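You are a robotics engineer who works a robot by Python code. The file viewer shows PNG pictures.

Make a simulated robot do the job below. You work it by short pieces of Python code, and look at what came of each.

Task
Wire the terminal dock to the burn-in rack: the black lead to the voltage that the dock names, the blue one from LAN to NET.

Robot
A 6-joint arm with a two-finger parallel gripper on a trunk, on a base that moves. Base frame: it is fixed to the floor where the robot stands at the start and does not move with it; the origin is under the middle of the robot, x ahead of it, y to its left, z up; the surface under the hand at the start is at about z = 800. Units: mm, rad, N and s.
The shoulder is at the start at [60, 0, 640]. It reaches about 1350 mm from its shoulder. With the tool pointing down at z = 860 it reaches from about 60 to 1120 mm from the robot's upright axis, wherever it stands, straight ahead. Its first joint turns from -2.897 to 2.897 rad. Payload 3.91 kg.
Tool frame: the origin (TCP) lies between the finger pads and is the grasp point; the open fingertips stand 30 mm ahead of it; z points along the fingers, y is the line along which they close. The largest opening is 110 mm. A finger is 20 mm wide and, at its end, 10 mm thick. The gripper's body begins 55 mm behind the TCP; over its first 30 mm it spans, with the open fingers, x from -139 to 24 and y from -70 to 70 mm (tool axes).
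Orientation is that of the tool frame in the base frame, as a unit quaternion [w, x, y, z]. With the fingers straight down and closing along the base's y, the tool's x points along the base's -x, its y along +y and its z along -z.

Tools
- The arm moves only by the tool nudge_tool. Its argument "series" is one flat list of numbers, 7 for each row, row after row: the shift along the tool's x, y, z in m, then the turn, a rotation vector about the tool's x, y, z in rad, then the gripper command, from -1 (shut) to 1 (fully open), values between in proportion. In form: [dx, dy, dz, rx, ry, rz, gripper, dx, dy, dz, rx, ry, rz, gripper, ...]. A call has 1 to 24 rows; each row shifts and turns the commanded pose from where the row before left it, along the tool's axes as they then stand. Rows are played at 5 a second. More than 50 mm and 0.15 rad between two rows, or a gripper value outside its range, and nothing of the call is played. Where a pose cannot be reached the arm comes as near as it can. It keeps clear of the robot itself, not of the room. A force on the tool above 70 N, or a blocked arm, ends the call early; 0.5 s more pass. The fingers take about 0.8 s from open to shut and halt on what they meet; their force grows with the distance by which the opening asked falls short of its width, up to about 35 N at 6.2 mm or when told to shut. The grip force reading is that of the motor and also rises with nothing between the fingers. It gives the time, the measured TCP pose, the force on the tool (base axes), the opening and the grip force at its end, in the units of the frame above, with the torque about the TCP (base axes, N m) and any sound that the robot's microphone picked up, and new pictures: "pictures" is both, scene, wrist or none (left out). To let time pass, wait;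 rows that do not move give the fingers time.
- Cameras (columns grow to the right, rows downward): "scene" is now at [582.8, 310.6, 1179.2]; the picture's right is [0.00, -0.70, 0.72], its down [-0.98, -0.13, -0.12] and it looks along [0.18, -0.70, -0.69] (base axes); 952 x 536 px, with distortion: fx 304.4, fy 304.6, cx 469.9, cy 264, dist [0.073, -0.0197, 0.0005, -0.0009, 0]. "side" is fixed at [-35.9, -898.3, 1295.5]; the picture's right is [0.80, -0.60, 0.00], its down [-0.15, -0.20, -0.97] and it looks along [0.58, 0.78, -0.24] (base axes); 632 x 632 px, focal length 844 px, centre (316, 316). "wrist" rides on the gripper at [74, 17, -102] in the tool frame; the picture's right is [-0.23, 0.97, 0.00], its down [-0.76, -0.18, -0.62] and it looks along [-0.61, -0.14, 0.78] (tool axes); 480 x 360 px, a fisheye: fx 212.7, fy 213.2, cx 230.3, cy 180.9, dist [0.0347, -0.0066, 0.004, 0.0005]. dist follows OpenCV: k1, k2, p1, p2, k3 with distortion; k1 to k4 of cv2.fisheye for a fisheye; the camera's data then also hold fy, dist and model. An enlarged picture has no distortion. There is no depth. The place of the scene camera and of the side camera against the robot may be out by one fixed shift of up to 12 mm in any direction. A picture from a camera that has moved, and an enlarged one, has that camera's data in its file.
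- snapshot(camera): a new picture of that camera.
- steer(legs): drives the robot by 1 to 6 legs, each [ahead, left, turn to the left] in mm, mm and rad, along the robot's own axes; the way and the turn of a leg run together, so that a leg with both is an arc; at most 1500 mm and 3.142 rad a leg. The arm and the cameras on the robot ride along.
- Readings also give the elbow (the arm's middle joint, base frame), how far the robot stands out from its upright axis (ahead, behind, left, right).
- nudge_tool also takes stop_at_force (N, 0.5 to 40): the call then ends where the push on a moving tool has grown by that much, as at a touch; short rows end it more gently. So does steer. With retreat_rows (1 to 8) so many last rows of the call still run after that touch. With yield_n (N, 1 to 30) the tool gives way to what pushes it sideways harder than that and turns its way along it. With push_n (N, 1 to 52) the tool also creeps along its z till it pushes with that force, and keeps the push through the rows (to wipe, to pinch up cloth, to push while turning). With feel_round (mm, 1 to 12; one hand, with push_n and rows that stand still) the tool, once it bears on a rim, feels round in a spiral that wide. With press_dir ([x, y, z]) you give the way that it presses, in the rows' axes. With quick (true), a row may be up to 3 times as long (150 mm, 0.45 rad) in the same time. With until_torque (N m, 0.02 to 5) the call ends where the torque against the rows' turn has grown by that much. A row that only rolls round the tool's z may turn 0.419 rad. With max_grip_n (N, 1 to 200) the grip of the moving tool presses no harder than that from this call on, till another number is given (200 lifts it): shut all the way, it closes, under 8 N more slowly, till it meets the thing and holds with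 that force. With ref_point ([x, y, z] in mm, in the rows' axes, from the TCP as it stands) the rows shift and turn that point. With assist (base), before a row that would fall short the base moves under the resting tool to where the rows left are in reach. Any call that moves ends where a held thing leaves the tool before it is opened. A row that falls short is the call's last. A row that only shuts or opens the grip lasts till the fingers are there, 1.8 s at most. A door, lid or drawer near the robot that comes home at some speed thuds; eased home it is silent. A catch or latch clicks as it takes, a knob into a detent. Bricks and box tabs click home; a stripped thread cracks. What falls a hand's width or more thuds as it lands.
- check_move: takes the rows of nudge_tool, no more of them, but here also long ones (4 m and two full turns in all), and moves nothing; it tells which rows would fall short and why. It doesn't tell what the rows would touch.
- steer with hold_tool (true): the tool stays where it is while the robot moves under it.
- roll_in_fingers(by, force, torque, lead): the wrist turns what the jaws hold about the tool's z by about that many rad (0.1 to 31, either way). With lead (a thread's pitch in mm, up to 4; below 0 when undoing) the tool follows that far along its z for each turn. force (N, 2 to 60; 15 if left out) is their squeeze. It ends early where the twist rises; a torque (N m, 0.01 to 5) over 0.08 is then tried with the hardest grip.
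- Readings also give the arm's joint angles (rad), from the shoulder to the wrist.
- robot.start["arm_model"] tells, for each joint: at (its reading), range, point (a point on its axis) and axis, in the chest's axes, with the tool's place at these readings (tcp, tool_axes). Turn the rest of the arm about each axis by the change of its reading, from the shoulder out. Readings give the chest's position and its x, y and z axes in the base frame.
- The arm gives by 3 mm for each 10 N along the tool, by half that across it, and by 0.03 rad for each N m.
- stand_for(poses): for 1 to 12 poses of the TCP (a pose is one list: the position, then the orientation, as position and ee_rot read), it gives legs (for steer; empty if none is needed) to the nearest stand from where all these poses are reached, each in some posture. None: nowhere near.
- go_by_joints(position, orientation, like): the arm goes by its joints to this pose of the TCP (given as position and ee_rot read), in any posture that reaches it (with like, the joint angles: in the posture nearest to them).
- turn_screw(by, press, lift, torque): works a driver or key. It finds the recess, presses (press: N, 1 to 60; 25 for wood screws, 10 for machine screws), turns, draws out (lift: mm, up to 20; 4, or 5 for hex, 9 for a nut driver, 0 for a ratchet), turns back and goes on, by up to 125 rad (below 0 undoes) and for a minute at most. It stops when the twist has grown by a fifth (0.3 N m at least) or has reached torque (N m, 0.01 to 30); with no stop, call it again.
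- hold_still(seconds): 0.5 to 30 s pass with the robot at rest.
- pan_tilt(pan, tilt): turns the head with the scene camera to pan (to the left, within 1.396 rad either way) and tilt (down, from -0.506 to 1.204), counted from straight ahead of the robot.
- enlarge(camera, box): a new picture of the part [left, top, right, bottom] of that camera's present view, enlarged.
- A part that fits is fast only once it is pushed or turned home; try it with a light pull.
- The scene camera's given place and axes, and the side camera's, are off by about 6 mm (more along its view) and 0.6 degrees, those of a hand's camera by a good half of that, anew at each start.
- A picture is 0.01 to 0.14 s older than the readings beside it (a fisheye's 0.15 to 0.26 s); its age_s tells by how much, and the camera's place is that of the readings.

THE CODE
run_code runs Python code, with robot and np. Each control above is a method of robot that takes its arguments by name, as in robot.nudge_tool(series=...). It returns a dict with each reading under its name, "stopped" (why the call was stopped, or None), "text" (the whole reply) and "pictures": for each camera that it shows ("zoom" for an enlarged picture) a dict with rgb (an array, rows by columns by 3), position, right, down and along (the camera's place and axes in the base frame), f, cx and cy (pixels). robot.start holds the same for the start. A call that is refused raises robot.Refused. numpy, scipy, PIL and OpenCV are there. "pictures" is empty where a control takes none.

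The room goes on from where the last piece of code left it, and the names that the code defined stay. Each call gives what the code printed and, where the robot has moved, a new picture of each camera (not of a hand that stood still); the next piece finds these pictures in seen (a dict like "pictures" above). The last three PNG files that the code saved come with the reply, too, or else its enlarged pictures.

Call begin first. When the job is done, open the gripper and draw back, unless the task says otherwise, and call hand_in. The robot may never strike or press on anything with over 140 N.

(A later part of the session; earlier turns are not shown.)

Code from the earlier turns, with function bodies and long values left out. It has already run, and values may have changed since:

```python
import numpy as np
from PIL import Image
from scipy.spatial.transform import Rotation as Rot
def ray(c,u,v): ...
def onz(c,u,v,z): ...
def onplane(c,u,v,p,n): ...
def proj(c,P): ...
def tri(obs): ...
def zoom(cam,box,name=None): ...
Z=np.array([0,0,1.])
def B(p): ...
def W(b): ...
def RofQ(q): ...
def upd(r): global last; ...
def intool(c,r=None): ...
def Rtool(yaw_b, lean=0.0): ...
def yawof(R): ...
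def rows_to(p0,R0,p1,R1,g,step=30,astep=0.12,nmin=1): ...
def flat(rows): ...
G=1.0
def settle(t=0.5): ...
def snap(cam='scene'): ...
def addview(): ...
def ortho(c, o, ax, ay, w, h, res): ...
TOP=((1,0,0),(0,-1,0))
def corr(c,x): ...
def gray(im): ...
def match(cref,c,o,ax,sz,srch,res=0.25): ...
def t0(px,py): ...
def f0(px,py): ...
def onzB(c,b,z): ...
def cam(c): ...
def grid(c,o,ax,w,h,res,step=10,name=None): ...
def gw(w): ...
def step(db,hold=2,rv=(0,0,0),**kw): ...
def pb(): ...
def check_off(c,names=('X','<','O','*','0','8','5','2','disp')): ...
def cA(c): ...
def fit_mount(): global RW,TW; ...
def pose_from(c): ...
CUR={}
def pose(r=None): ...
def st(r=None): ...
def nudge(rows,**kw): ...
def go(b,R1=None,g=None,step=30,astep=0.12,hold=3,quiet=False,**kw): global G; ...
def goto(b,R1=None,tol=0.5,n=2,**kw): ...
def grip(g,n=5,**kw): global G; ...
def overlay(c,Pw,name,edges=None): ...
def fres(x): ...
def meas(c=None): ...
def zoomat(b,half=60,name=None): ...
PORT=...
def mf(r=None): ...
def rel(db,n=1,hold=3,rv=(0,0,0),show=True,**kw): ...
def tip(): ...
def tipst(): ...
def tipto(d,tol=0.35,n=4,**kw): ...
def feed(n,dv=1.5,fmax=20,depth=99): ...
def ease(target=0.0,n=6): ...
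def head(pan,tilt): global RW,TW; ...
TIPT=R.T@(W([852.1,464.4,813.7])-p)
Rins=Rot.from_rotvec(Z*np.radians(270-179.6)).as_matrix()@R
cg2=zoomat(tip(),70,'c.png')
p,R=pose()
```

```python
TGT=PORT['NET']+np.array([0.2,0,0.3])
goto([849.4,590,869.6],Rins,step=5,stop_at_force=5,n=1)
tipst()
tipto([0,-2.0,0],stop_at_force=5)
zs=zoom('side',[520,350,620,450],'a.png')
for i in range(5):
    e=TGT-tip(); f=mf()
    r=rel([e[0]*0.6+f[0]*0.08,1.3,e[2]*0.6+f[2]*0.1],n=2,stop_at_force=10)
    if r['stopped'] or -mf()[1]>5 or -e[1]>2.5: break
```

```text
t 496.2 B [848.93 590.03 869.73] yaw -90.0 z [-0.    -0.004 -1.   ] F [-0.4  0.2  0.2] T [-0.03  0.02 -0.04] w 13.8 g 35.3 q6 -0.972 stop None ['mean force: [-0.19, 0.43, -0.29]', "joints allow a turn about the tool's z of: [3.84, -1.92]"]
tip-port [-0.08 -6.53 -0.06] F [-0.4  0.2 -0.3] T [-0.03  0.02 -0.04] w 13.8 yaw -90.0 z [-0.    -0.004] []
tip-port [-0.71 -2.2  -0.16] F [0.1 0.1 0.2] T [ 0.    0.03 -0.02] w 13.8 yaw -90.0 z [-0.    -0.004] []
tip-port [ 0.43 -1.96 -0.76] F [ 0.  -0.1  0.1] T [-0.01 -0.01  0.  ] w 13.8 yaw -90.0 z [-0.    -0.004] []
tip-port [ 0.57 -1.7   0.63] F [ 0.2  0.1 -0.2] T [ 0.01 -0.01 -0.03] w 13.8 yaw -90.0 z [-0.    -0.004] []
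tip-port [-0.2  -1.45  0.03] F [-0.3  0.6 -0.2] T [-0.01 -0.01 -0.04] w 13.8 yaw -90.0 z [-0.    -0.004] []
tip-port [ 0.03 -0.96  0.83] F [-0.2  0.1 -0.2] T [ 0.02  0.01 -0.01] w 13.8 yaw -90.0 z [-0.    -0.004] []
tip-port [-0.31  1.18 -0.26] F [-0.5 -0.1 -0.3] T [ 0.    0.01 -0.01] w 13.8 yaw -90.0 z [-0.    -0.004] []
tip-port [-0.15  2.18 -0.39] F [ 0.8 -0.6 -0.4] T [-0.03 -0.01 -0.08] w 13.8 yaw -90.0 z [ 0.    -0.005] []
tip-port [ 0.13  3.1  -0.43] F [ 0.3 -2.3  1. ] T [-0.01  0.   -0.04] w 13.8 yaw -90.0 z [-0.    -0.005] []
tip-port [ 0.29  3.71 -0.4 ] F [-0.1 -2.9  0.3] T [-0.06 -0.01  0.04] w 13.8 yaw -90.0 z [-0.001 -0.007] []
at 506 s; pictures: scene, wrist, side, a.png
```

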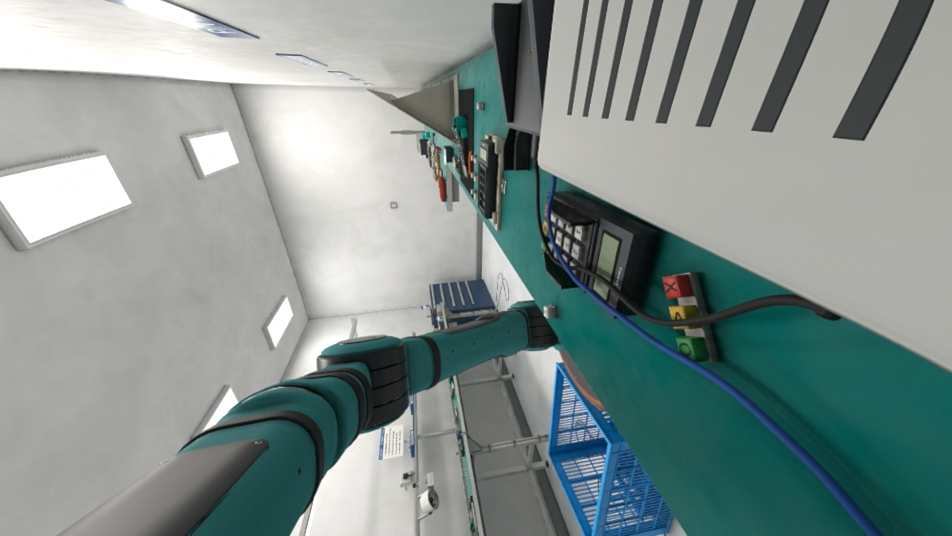

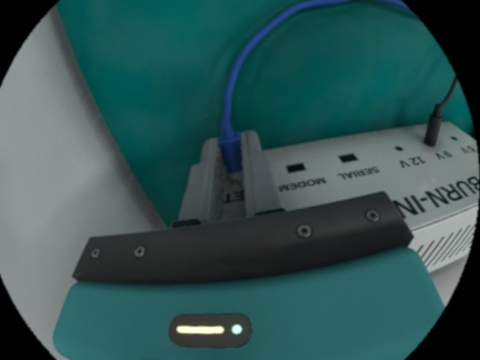

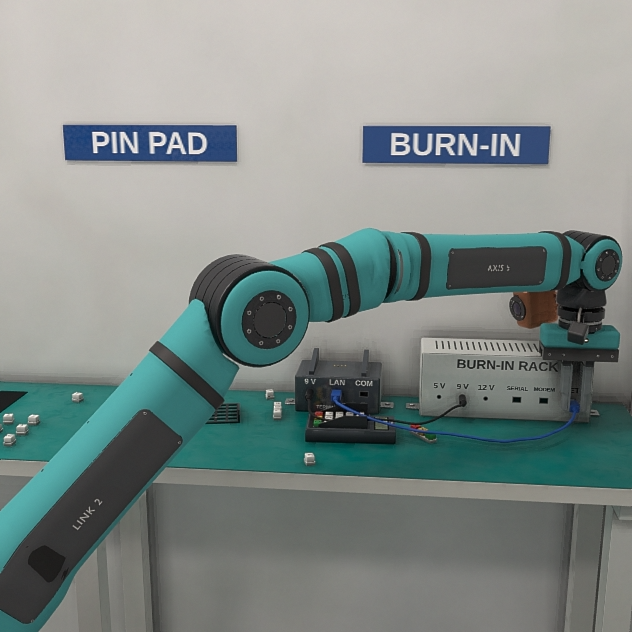

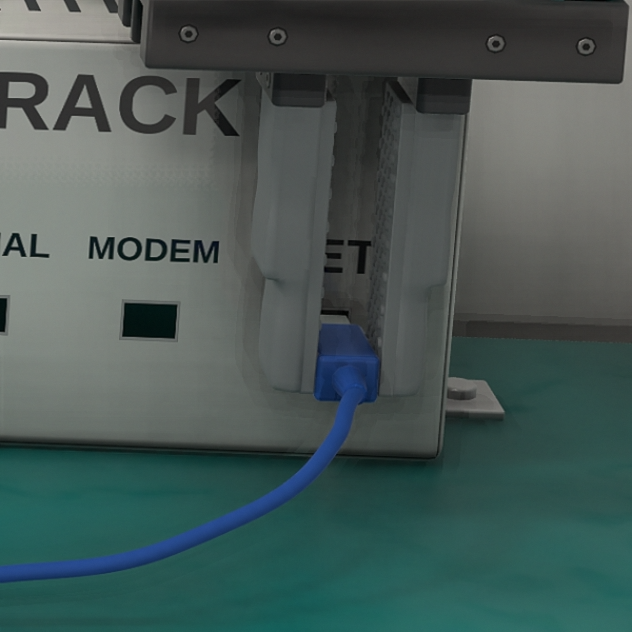

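```python
feed(12,fmax=15)
```

```text
tip-port [ 0.23  4.46 -0.45] F [ 1.2 -4.7  0.3] T [-0.1  -0.02 -0.07] w 13.8 yaw -90.1 z [-0.    -0.008] []
tip-port [ 0.25  6.75 -0.38] F [-0.2 -3.6 -1.1] T [-0.14  0.01  0.04] w 13.8 yaw -89.9 z [-0.003 -0.009] []
tip-port [ 0.47  7.3  -0.42] F [-1.7 -5.6 -1.1] T [-0.15  0.02  0.06] w 13.8 yaw -89.9 z [-0.003 -0.01 ] []
tip-port [ 0.4   8.01 -0.38] F [ 0.8 -7.5  0.4] T [-0.17 -0.04 -0.04] w 13.8 yaw -90.1 z [-0.001 -0.01 ] []
tip-port [ 0.23  8.78 -0.41] F [ 1.4 -9.6  1. ] T [-0.26 -0.03 -0.03] w 13.8 yaw -90.1 z [-0.001 -0.012] []
tip-port [ 0.29  9.49 -0.47] F [ -1.  -12.2  -0.2] T [-0.29  0.03 -0.02] w 13.8 yaw -90.0 z [-0.002 -0.014] []
tip-port [ 0.33 12.55 -0.48] F [-0.2 -8.7 -0.4] T [-0.24  0.04 -0.02] w 13.8 yaw -90.0 z [-0.002 -0.012] ['heard: snap']
tip-port [ 0.4  13.35 -0.48] F [ -0.8 -10.6   0.2] T [-0.22  0.05 -0.01] w 13.8 yaw -90.0 z [-0.002 -0.013] []
tip-port [ 0.43 13.42 -0.49] F [ -1.7 -13.7   1.3] T [-0.27  0.06  0.03] w 13.8 yaw -90.0 z [-0.002 -0.014] []
tip-port [ 0.47 13.48 -0.5 ] F [ -3.5 -20.8   0. ] T [-0.48  0.12  0.08] w 13.8 yaw -89.9 z [-0.005 -0.02 ] []
at 518 s; pictures: scene, wrist, side
```

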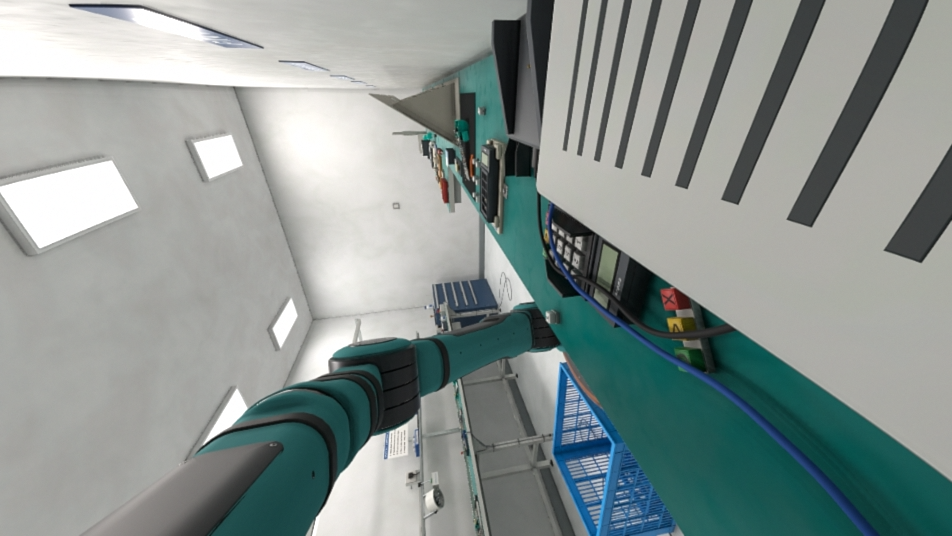

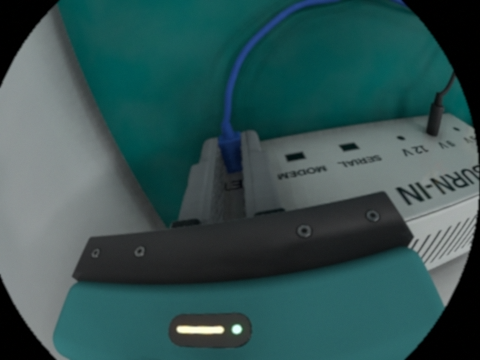

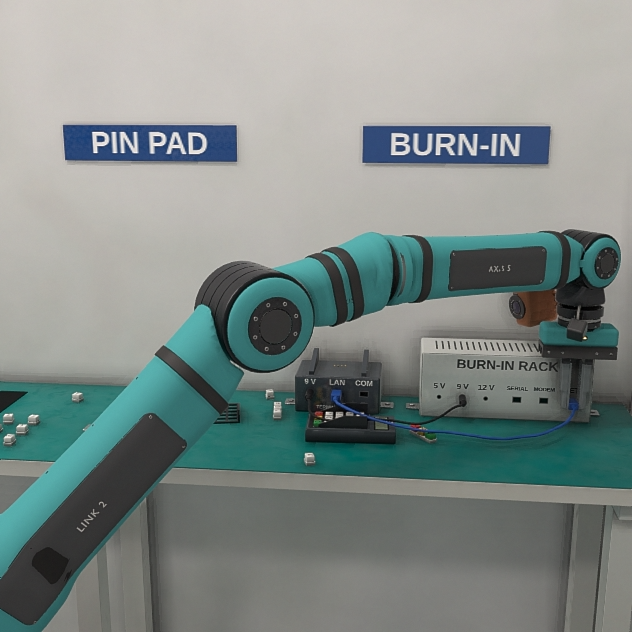

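```python
ease(2.5,n=7)
ease(0,n=2)
grip(gw(26),n=5)
p=pb()
go([p[0],p[1]-4,910],step=6,stop_at_force=5)
zs=zoom('side',[520,350,620,450],'a.png')
go([780,520,1000],Rtool(270),step=20,quiet=True)
go([720,500,1000],Rtool(180),step=20,quiet=True)
head(0.7,0.35);head(0,0.46)
go([780,540,980],Rtool(90),quiet=True)
goto([835,580,935],Rtool(90),n=0,g=gw(60))
c2=zoomat([849,605,843],80,'b.png')
goto([600,530,1030],Rtool(90),n=0,g=1)
fin=CUR['c']
grid(fin,[560,530,815],TOP,1400,640,0.45,step=20,name='c.png')
```

```text
tip-port [ 0.47 13.5  -0.51] F [  3.6 -15.9   0.1] T [-0.35 -0.09 -0.07] w 13.8 yaw -90.2 z [ 0.002 -0.016] []
tip-port [ 0.48 13.46 -0.46] F [  3.6 -12.    1.2] T [-0.24 -0.1  -0.06] w 13.8 yaw -90.1 z [ 0.002 -0.012] []
tip-port [ 0.42 13.48 -0.45] F [ 1.8 -5.5  0. ] T [-0.14 -0.07 -0.01] w 13.8 yaw -90.0 z [ 0.001 -0.008] []
tip-port [ 0.41 13.42 -0.4 ] F [ 0.8 -3.6 -0.2] T [-0.04 -0.01 -0.03] w 13.8 yaw -90.0 z [-0.    -0.007] []
tip-port [ 0.41 13.37 -0.39] F [ 4.   2.1 -1.4] T [ 0.04 -0.11 -0.08] w 13.8 yaw -90.0 z [ 0.001 -0.004] []
tip-port [ 0.37 13.43 -0.36] F [-0.4  0.1 -3.1] T [-0.07  0.    0.  ] w 13.8 yaw -89.9 z [-0.001 -0.006] []
tip-port [ 0.38 13.34 -0.45] F [ 2.4  2.9 -0.7] T [ 0.07 -0.06 -0.04] w 13.8 yaw -90.1 z [ 0.002 -0.002] []
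tip-port [ 0.35 13.38 -0.45] F [-0.3 -0.5 -1.1] T [-0.02  0.05 -0.05] w 13.8 yaw -90.0 z [-0.    -0.005] []
t 528.6 B [849.77 609.62 869.32] yaw -90.0 z [-0.002 -0.005 -1.   ] F [-0.  -0.1  0.6] T [-0.01  0.02  0.  ] w 26.0 g 0.2 q6 -0.956 stop None ['mean force: [-0.28, -0.08, -0.2]', "joints allow a turn about the tool's z of: [3.84, -1.92]"]
t 531.0 B [848.99 605.76 910.42] yaw -90.0 z [-0.002 -0.005 -1.   ] F [ 0.8 -0.6 -0.5] T [ 0.01 -0.01 -0.01] w 26.0 g 0.0 q6 -0.96 stop None ['mean force: [-0.07, -0.1, 0.1]', "joints allow a turn about the tool's z of: [3.84, -1.92]"]
, tilt: [0.7, 0.349] [989.0, 305.0, 305.0, 305.0]
[-71.465  70.873 -45.826]
t 539.9 B [719.03 496.02 999.49] yaw -179.9 z [-0.001  0.001 -1.   ] F [-1.  -0.7 -0.2] T [0.01 0.01 0.  ] w 26.0 g 0.1 q6 0.59 stop None ['mean force: [0.45, 0.23, 0.01]']
, tilt: [-0.002, 0.461] [967.0, 305.0, 305.0, 305.0]
[-59.431  -0.034 -22.08 ]
t 542.5 B [719.03 496.02 999.49] yaw -179.9 z [-0.001  0.001 -1.   ] F [ 0.3 -0.4  0.3] T [ 0.    0.03 -0.01] w 26.0 g 0.1 q6 0.59 stop None ['mean force: [0.15, 0.0, -0.19]']
t 547.3 B [835.34 579.58 935.22] yaw 90.0 z [-0.002 -0.002 -1.   ] F [-0.3  0.2  0. ] T [-0.02  0.01  0.  ] w 60.0 g 0.1 q6 2.168 stop None ['mean force: [0.41, 0.12, -0.07]', "joints allow a turn about the tool's z of: [0.698, -5.061]"]
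t 550.2 B [ 597.82  530.15 1028.43] yaw 90.0 z [-0.    -0.003 -1.   ] F [-0.8 -0.9 -0.1] T [-0.04  0.01 -0.02] w 109.6 g 0.1 q6 2.295 stop None ['mean force: [-0.33, 0.33, 0.13]', "joints allow a turn about the tool's z of: [0.698, -5.236]"]
at 550 s; pictures: scene, wrist, side, a.png, b.png, c.png
```

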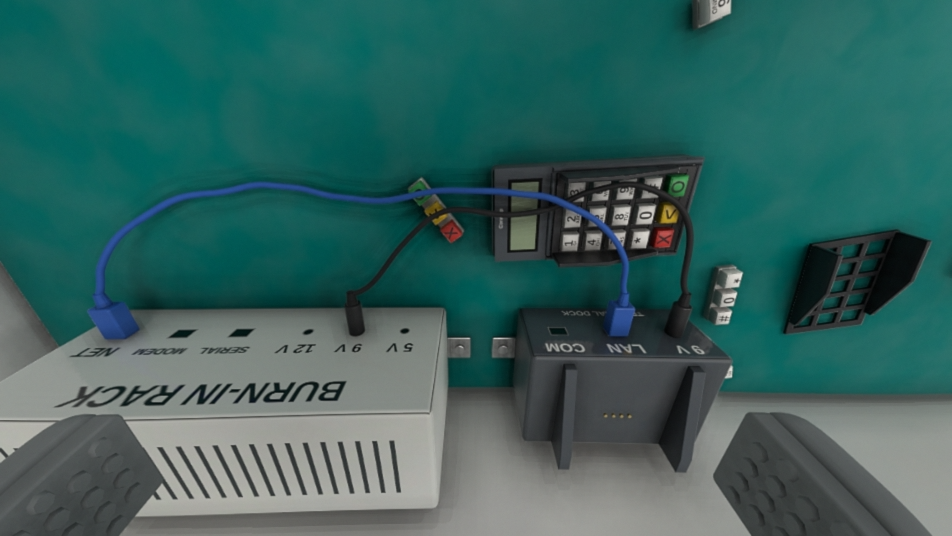

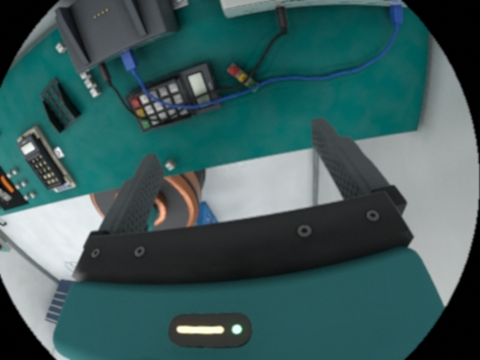

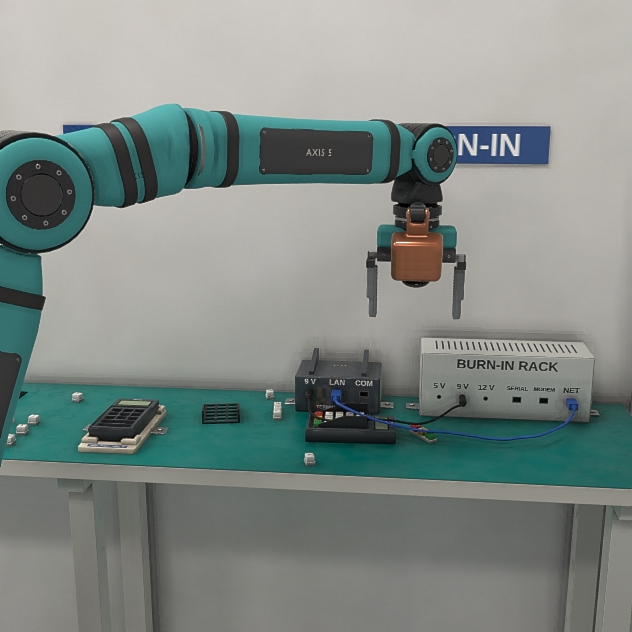

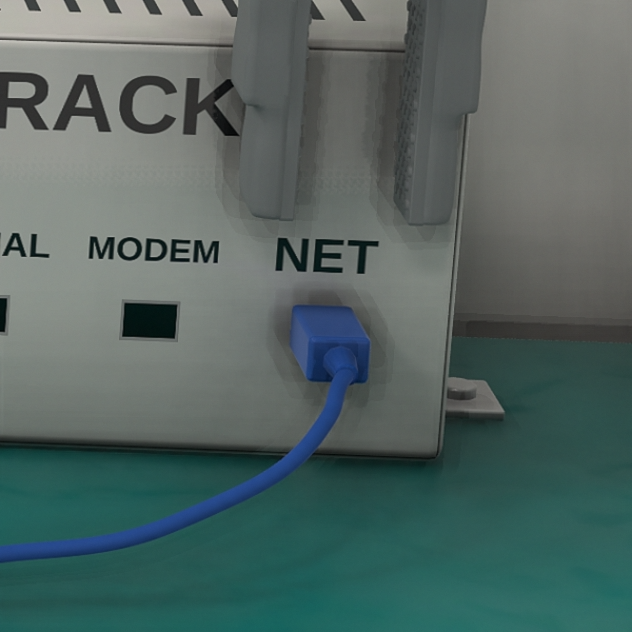

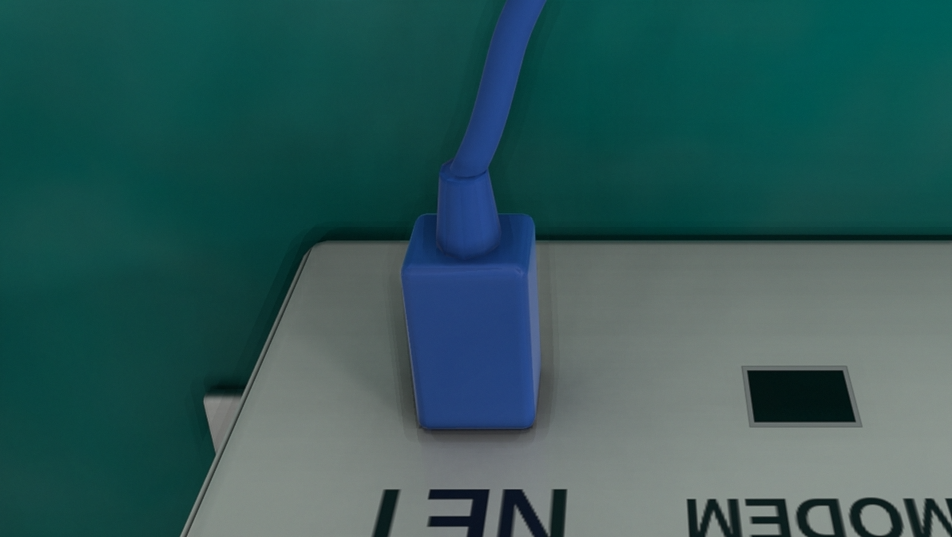

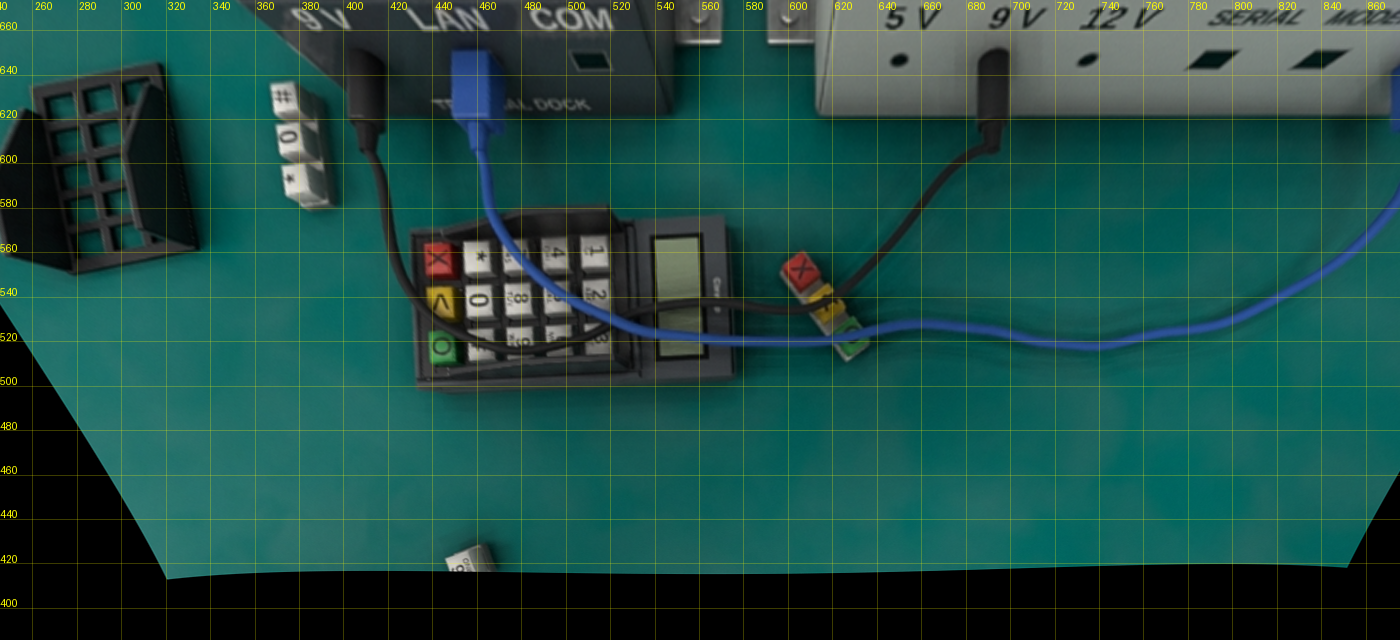

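```python
goto([500,575,960],Rtool(90),n=0)
a=grid(CUR['c'],[505,545,828],TOP,1000,560,0.18,name='a.png')
goto([457,600,950],Rtool(90),n=0)
z1_=zoomat([457,610,843],70)
go([560,570,975],quiet=True)
goto([679,590,965],Rtool(90),n=0)
z2_=zoomat([679,610,843],60)
Image.fromarray(np.vstack([z1_['rgb'],z2_['rgb']])).save('b.png')
go([560,450,1100],Rtool(90),quiet=True)
go([330,420,1120],Rtool(130),quiet=True)
settle(3); meas(); st()
zs=zoom('side',[270,310,610,490],'c.png')
```

```text
t 551.9 B [502.43 573.68 958.08] yaw 90.0 z [ 0.008  0.004 -1.   ] F [ 0.6 -1.6  0. ] T [-0.02 -0.02 -0.02] w 109.6 g 0.1 q6 2.433 stop None ['mean force: [0.06, 0.38, -0.85]', "joints allow a turn about the tool's z of: [0.524, -5.411]"]
t 553.0 B [457.09 600.86 950.59] yaw 90.0 z [-0.     0.003 -1.   ] F [0.2 0.3 0.3] T [-0.01 -0.01  0.01] w 109.6 g 0.1 q6 2.506 stop None ['mean force: [-0.6, 0.37, -0.11]', "joints allow a turn about the tool's z of: [0.349, -5.411]"]
t 556.2 B [679.93 591.79 966.98] yaw 90.0 z [-0.004 -0.006 -1.   ] F [ 0.7  0.4 -0.1] T [0.01 0.01 0.01] w 109.6 g 0.1 q6 2.285 stop None ['mean force: [0.39, -0.56, 0.35]', "joints allow a turn about the tool's z of: [0.698, -5.236]"]
t 563.9 B [ 330.45  418.34 1118.95] yaw 130.0 z [ 0.001  0.001 -1.   ] F [ 0.8 -0.4  0.2] T [0.   0.03 0.  ] w 109.6 g 0.0 q6 1.794 stop None ['mean force: [0.07, -0.02, -0.01]']
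at 564 s; pictures: scene, wrist, side, a.png, b.png, c.png
```

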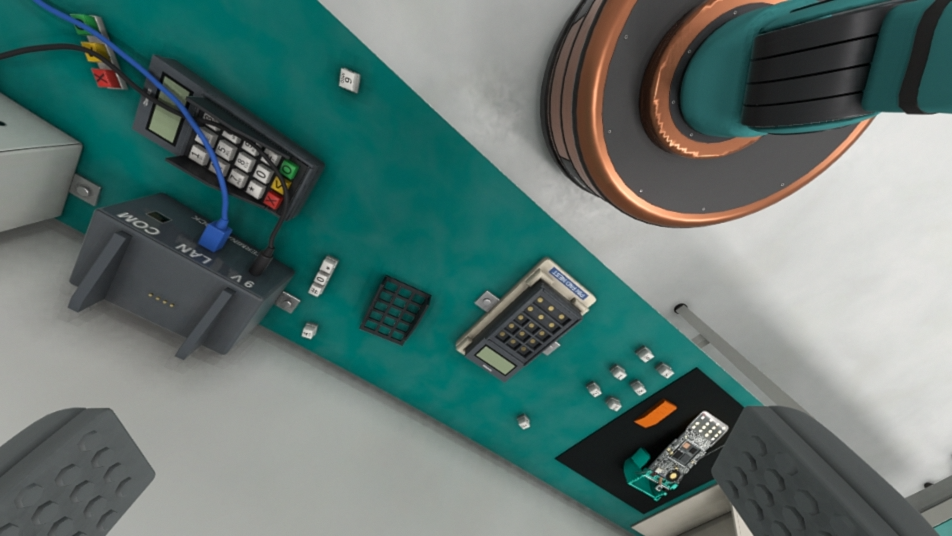

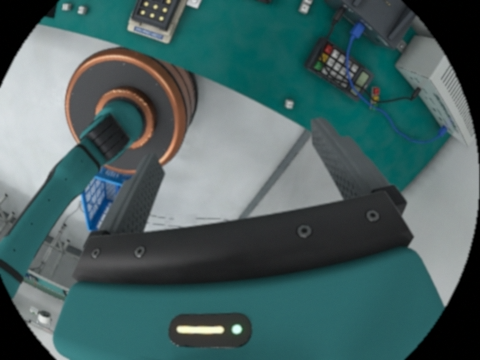

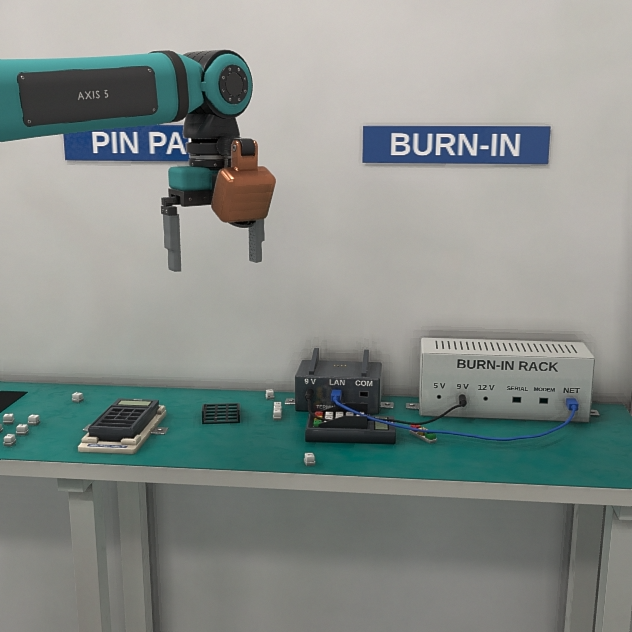

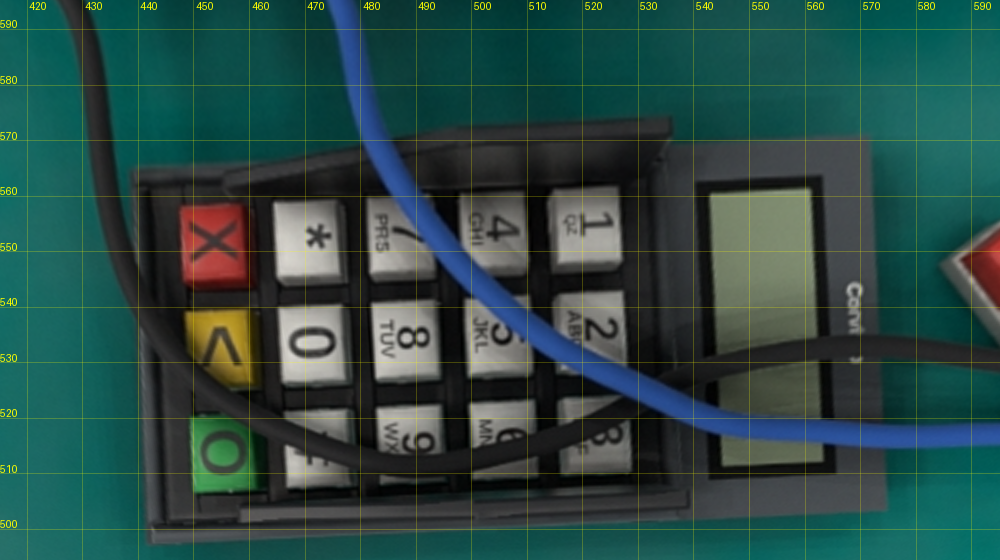

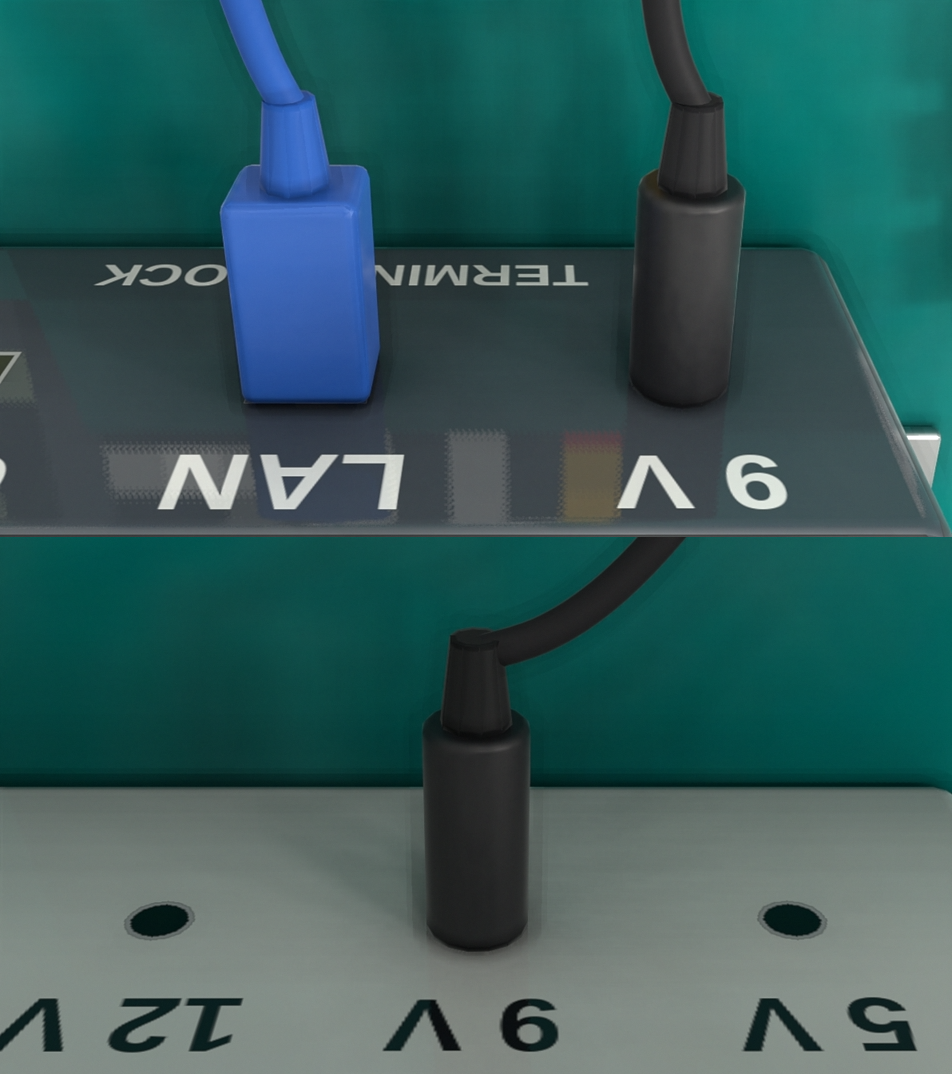

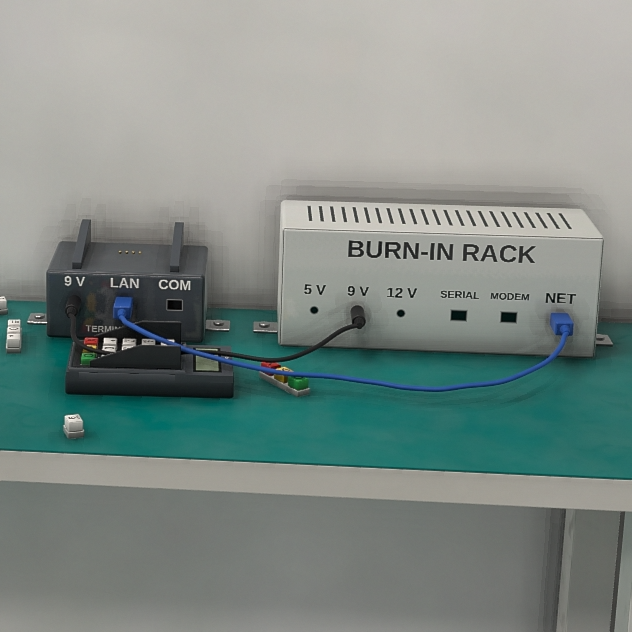

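Request:
hand_in()

```text
Handed in.
```

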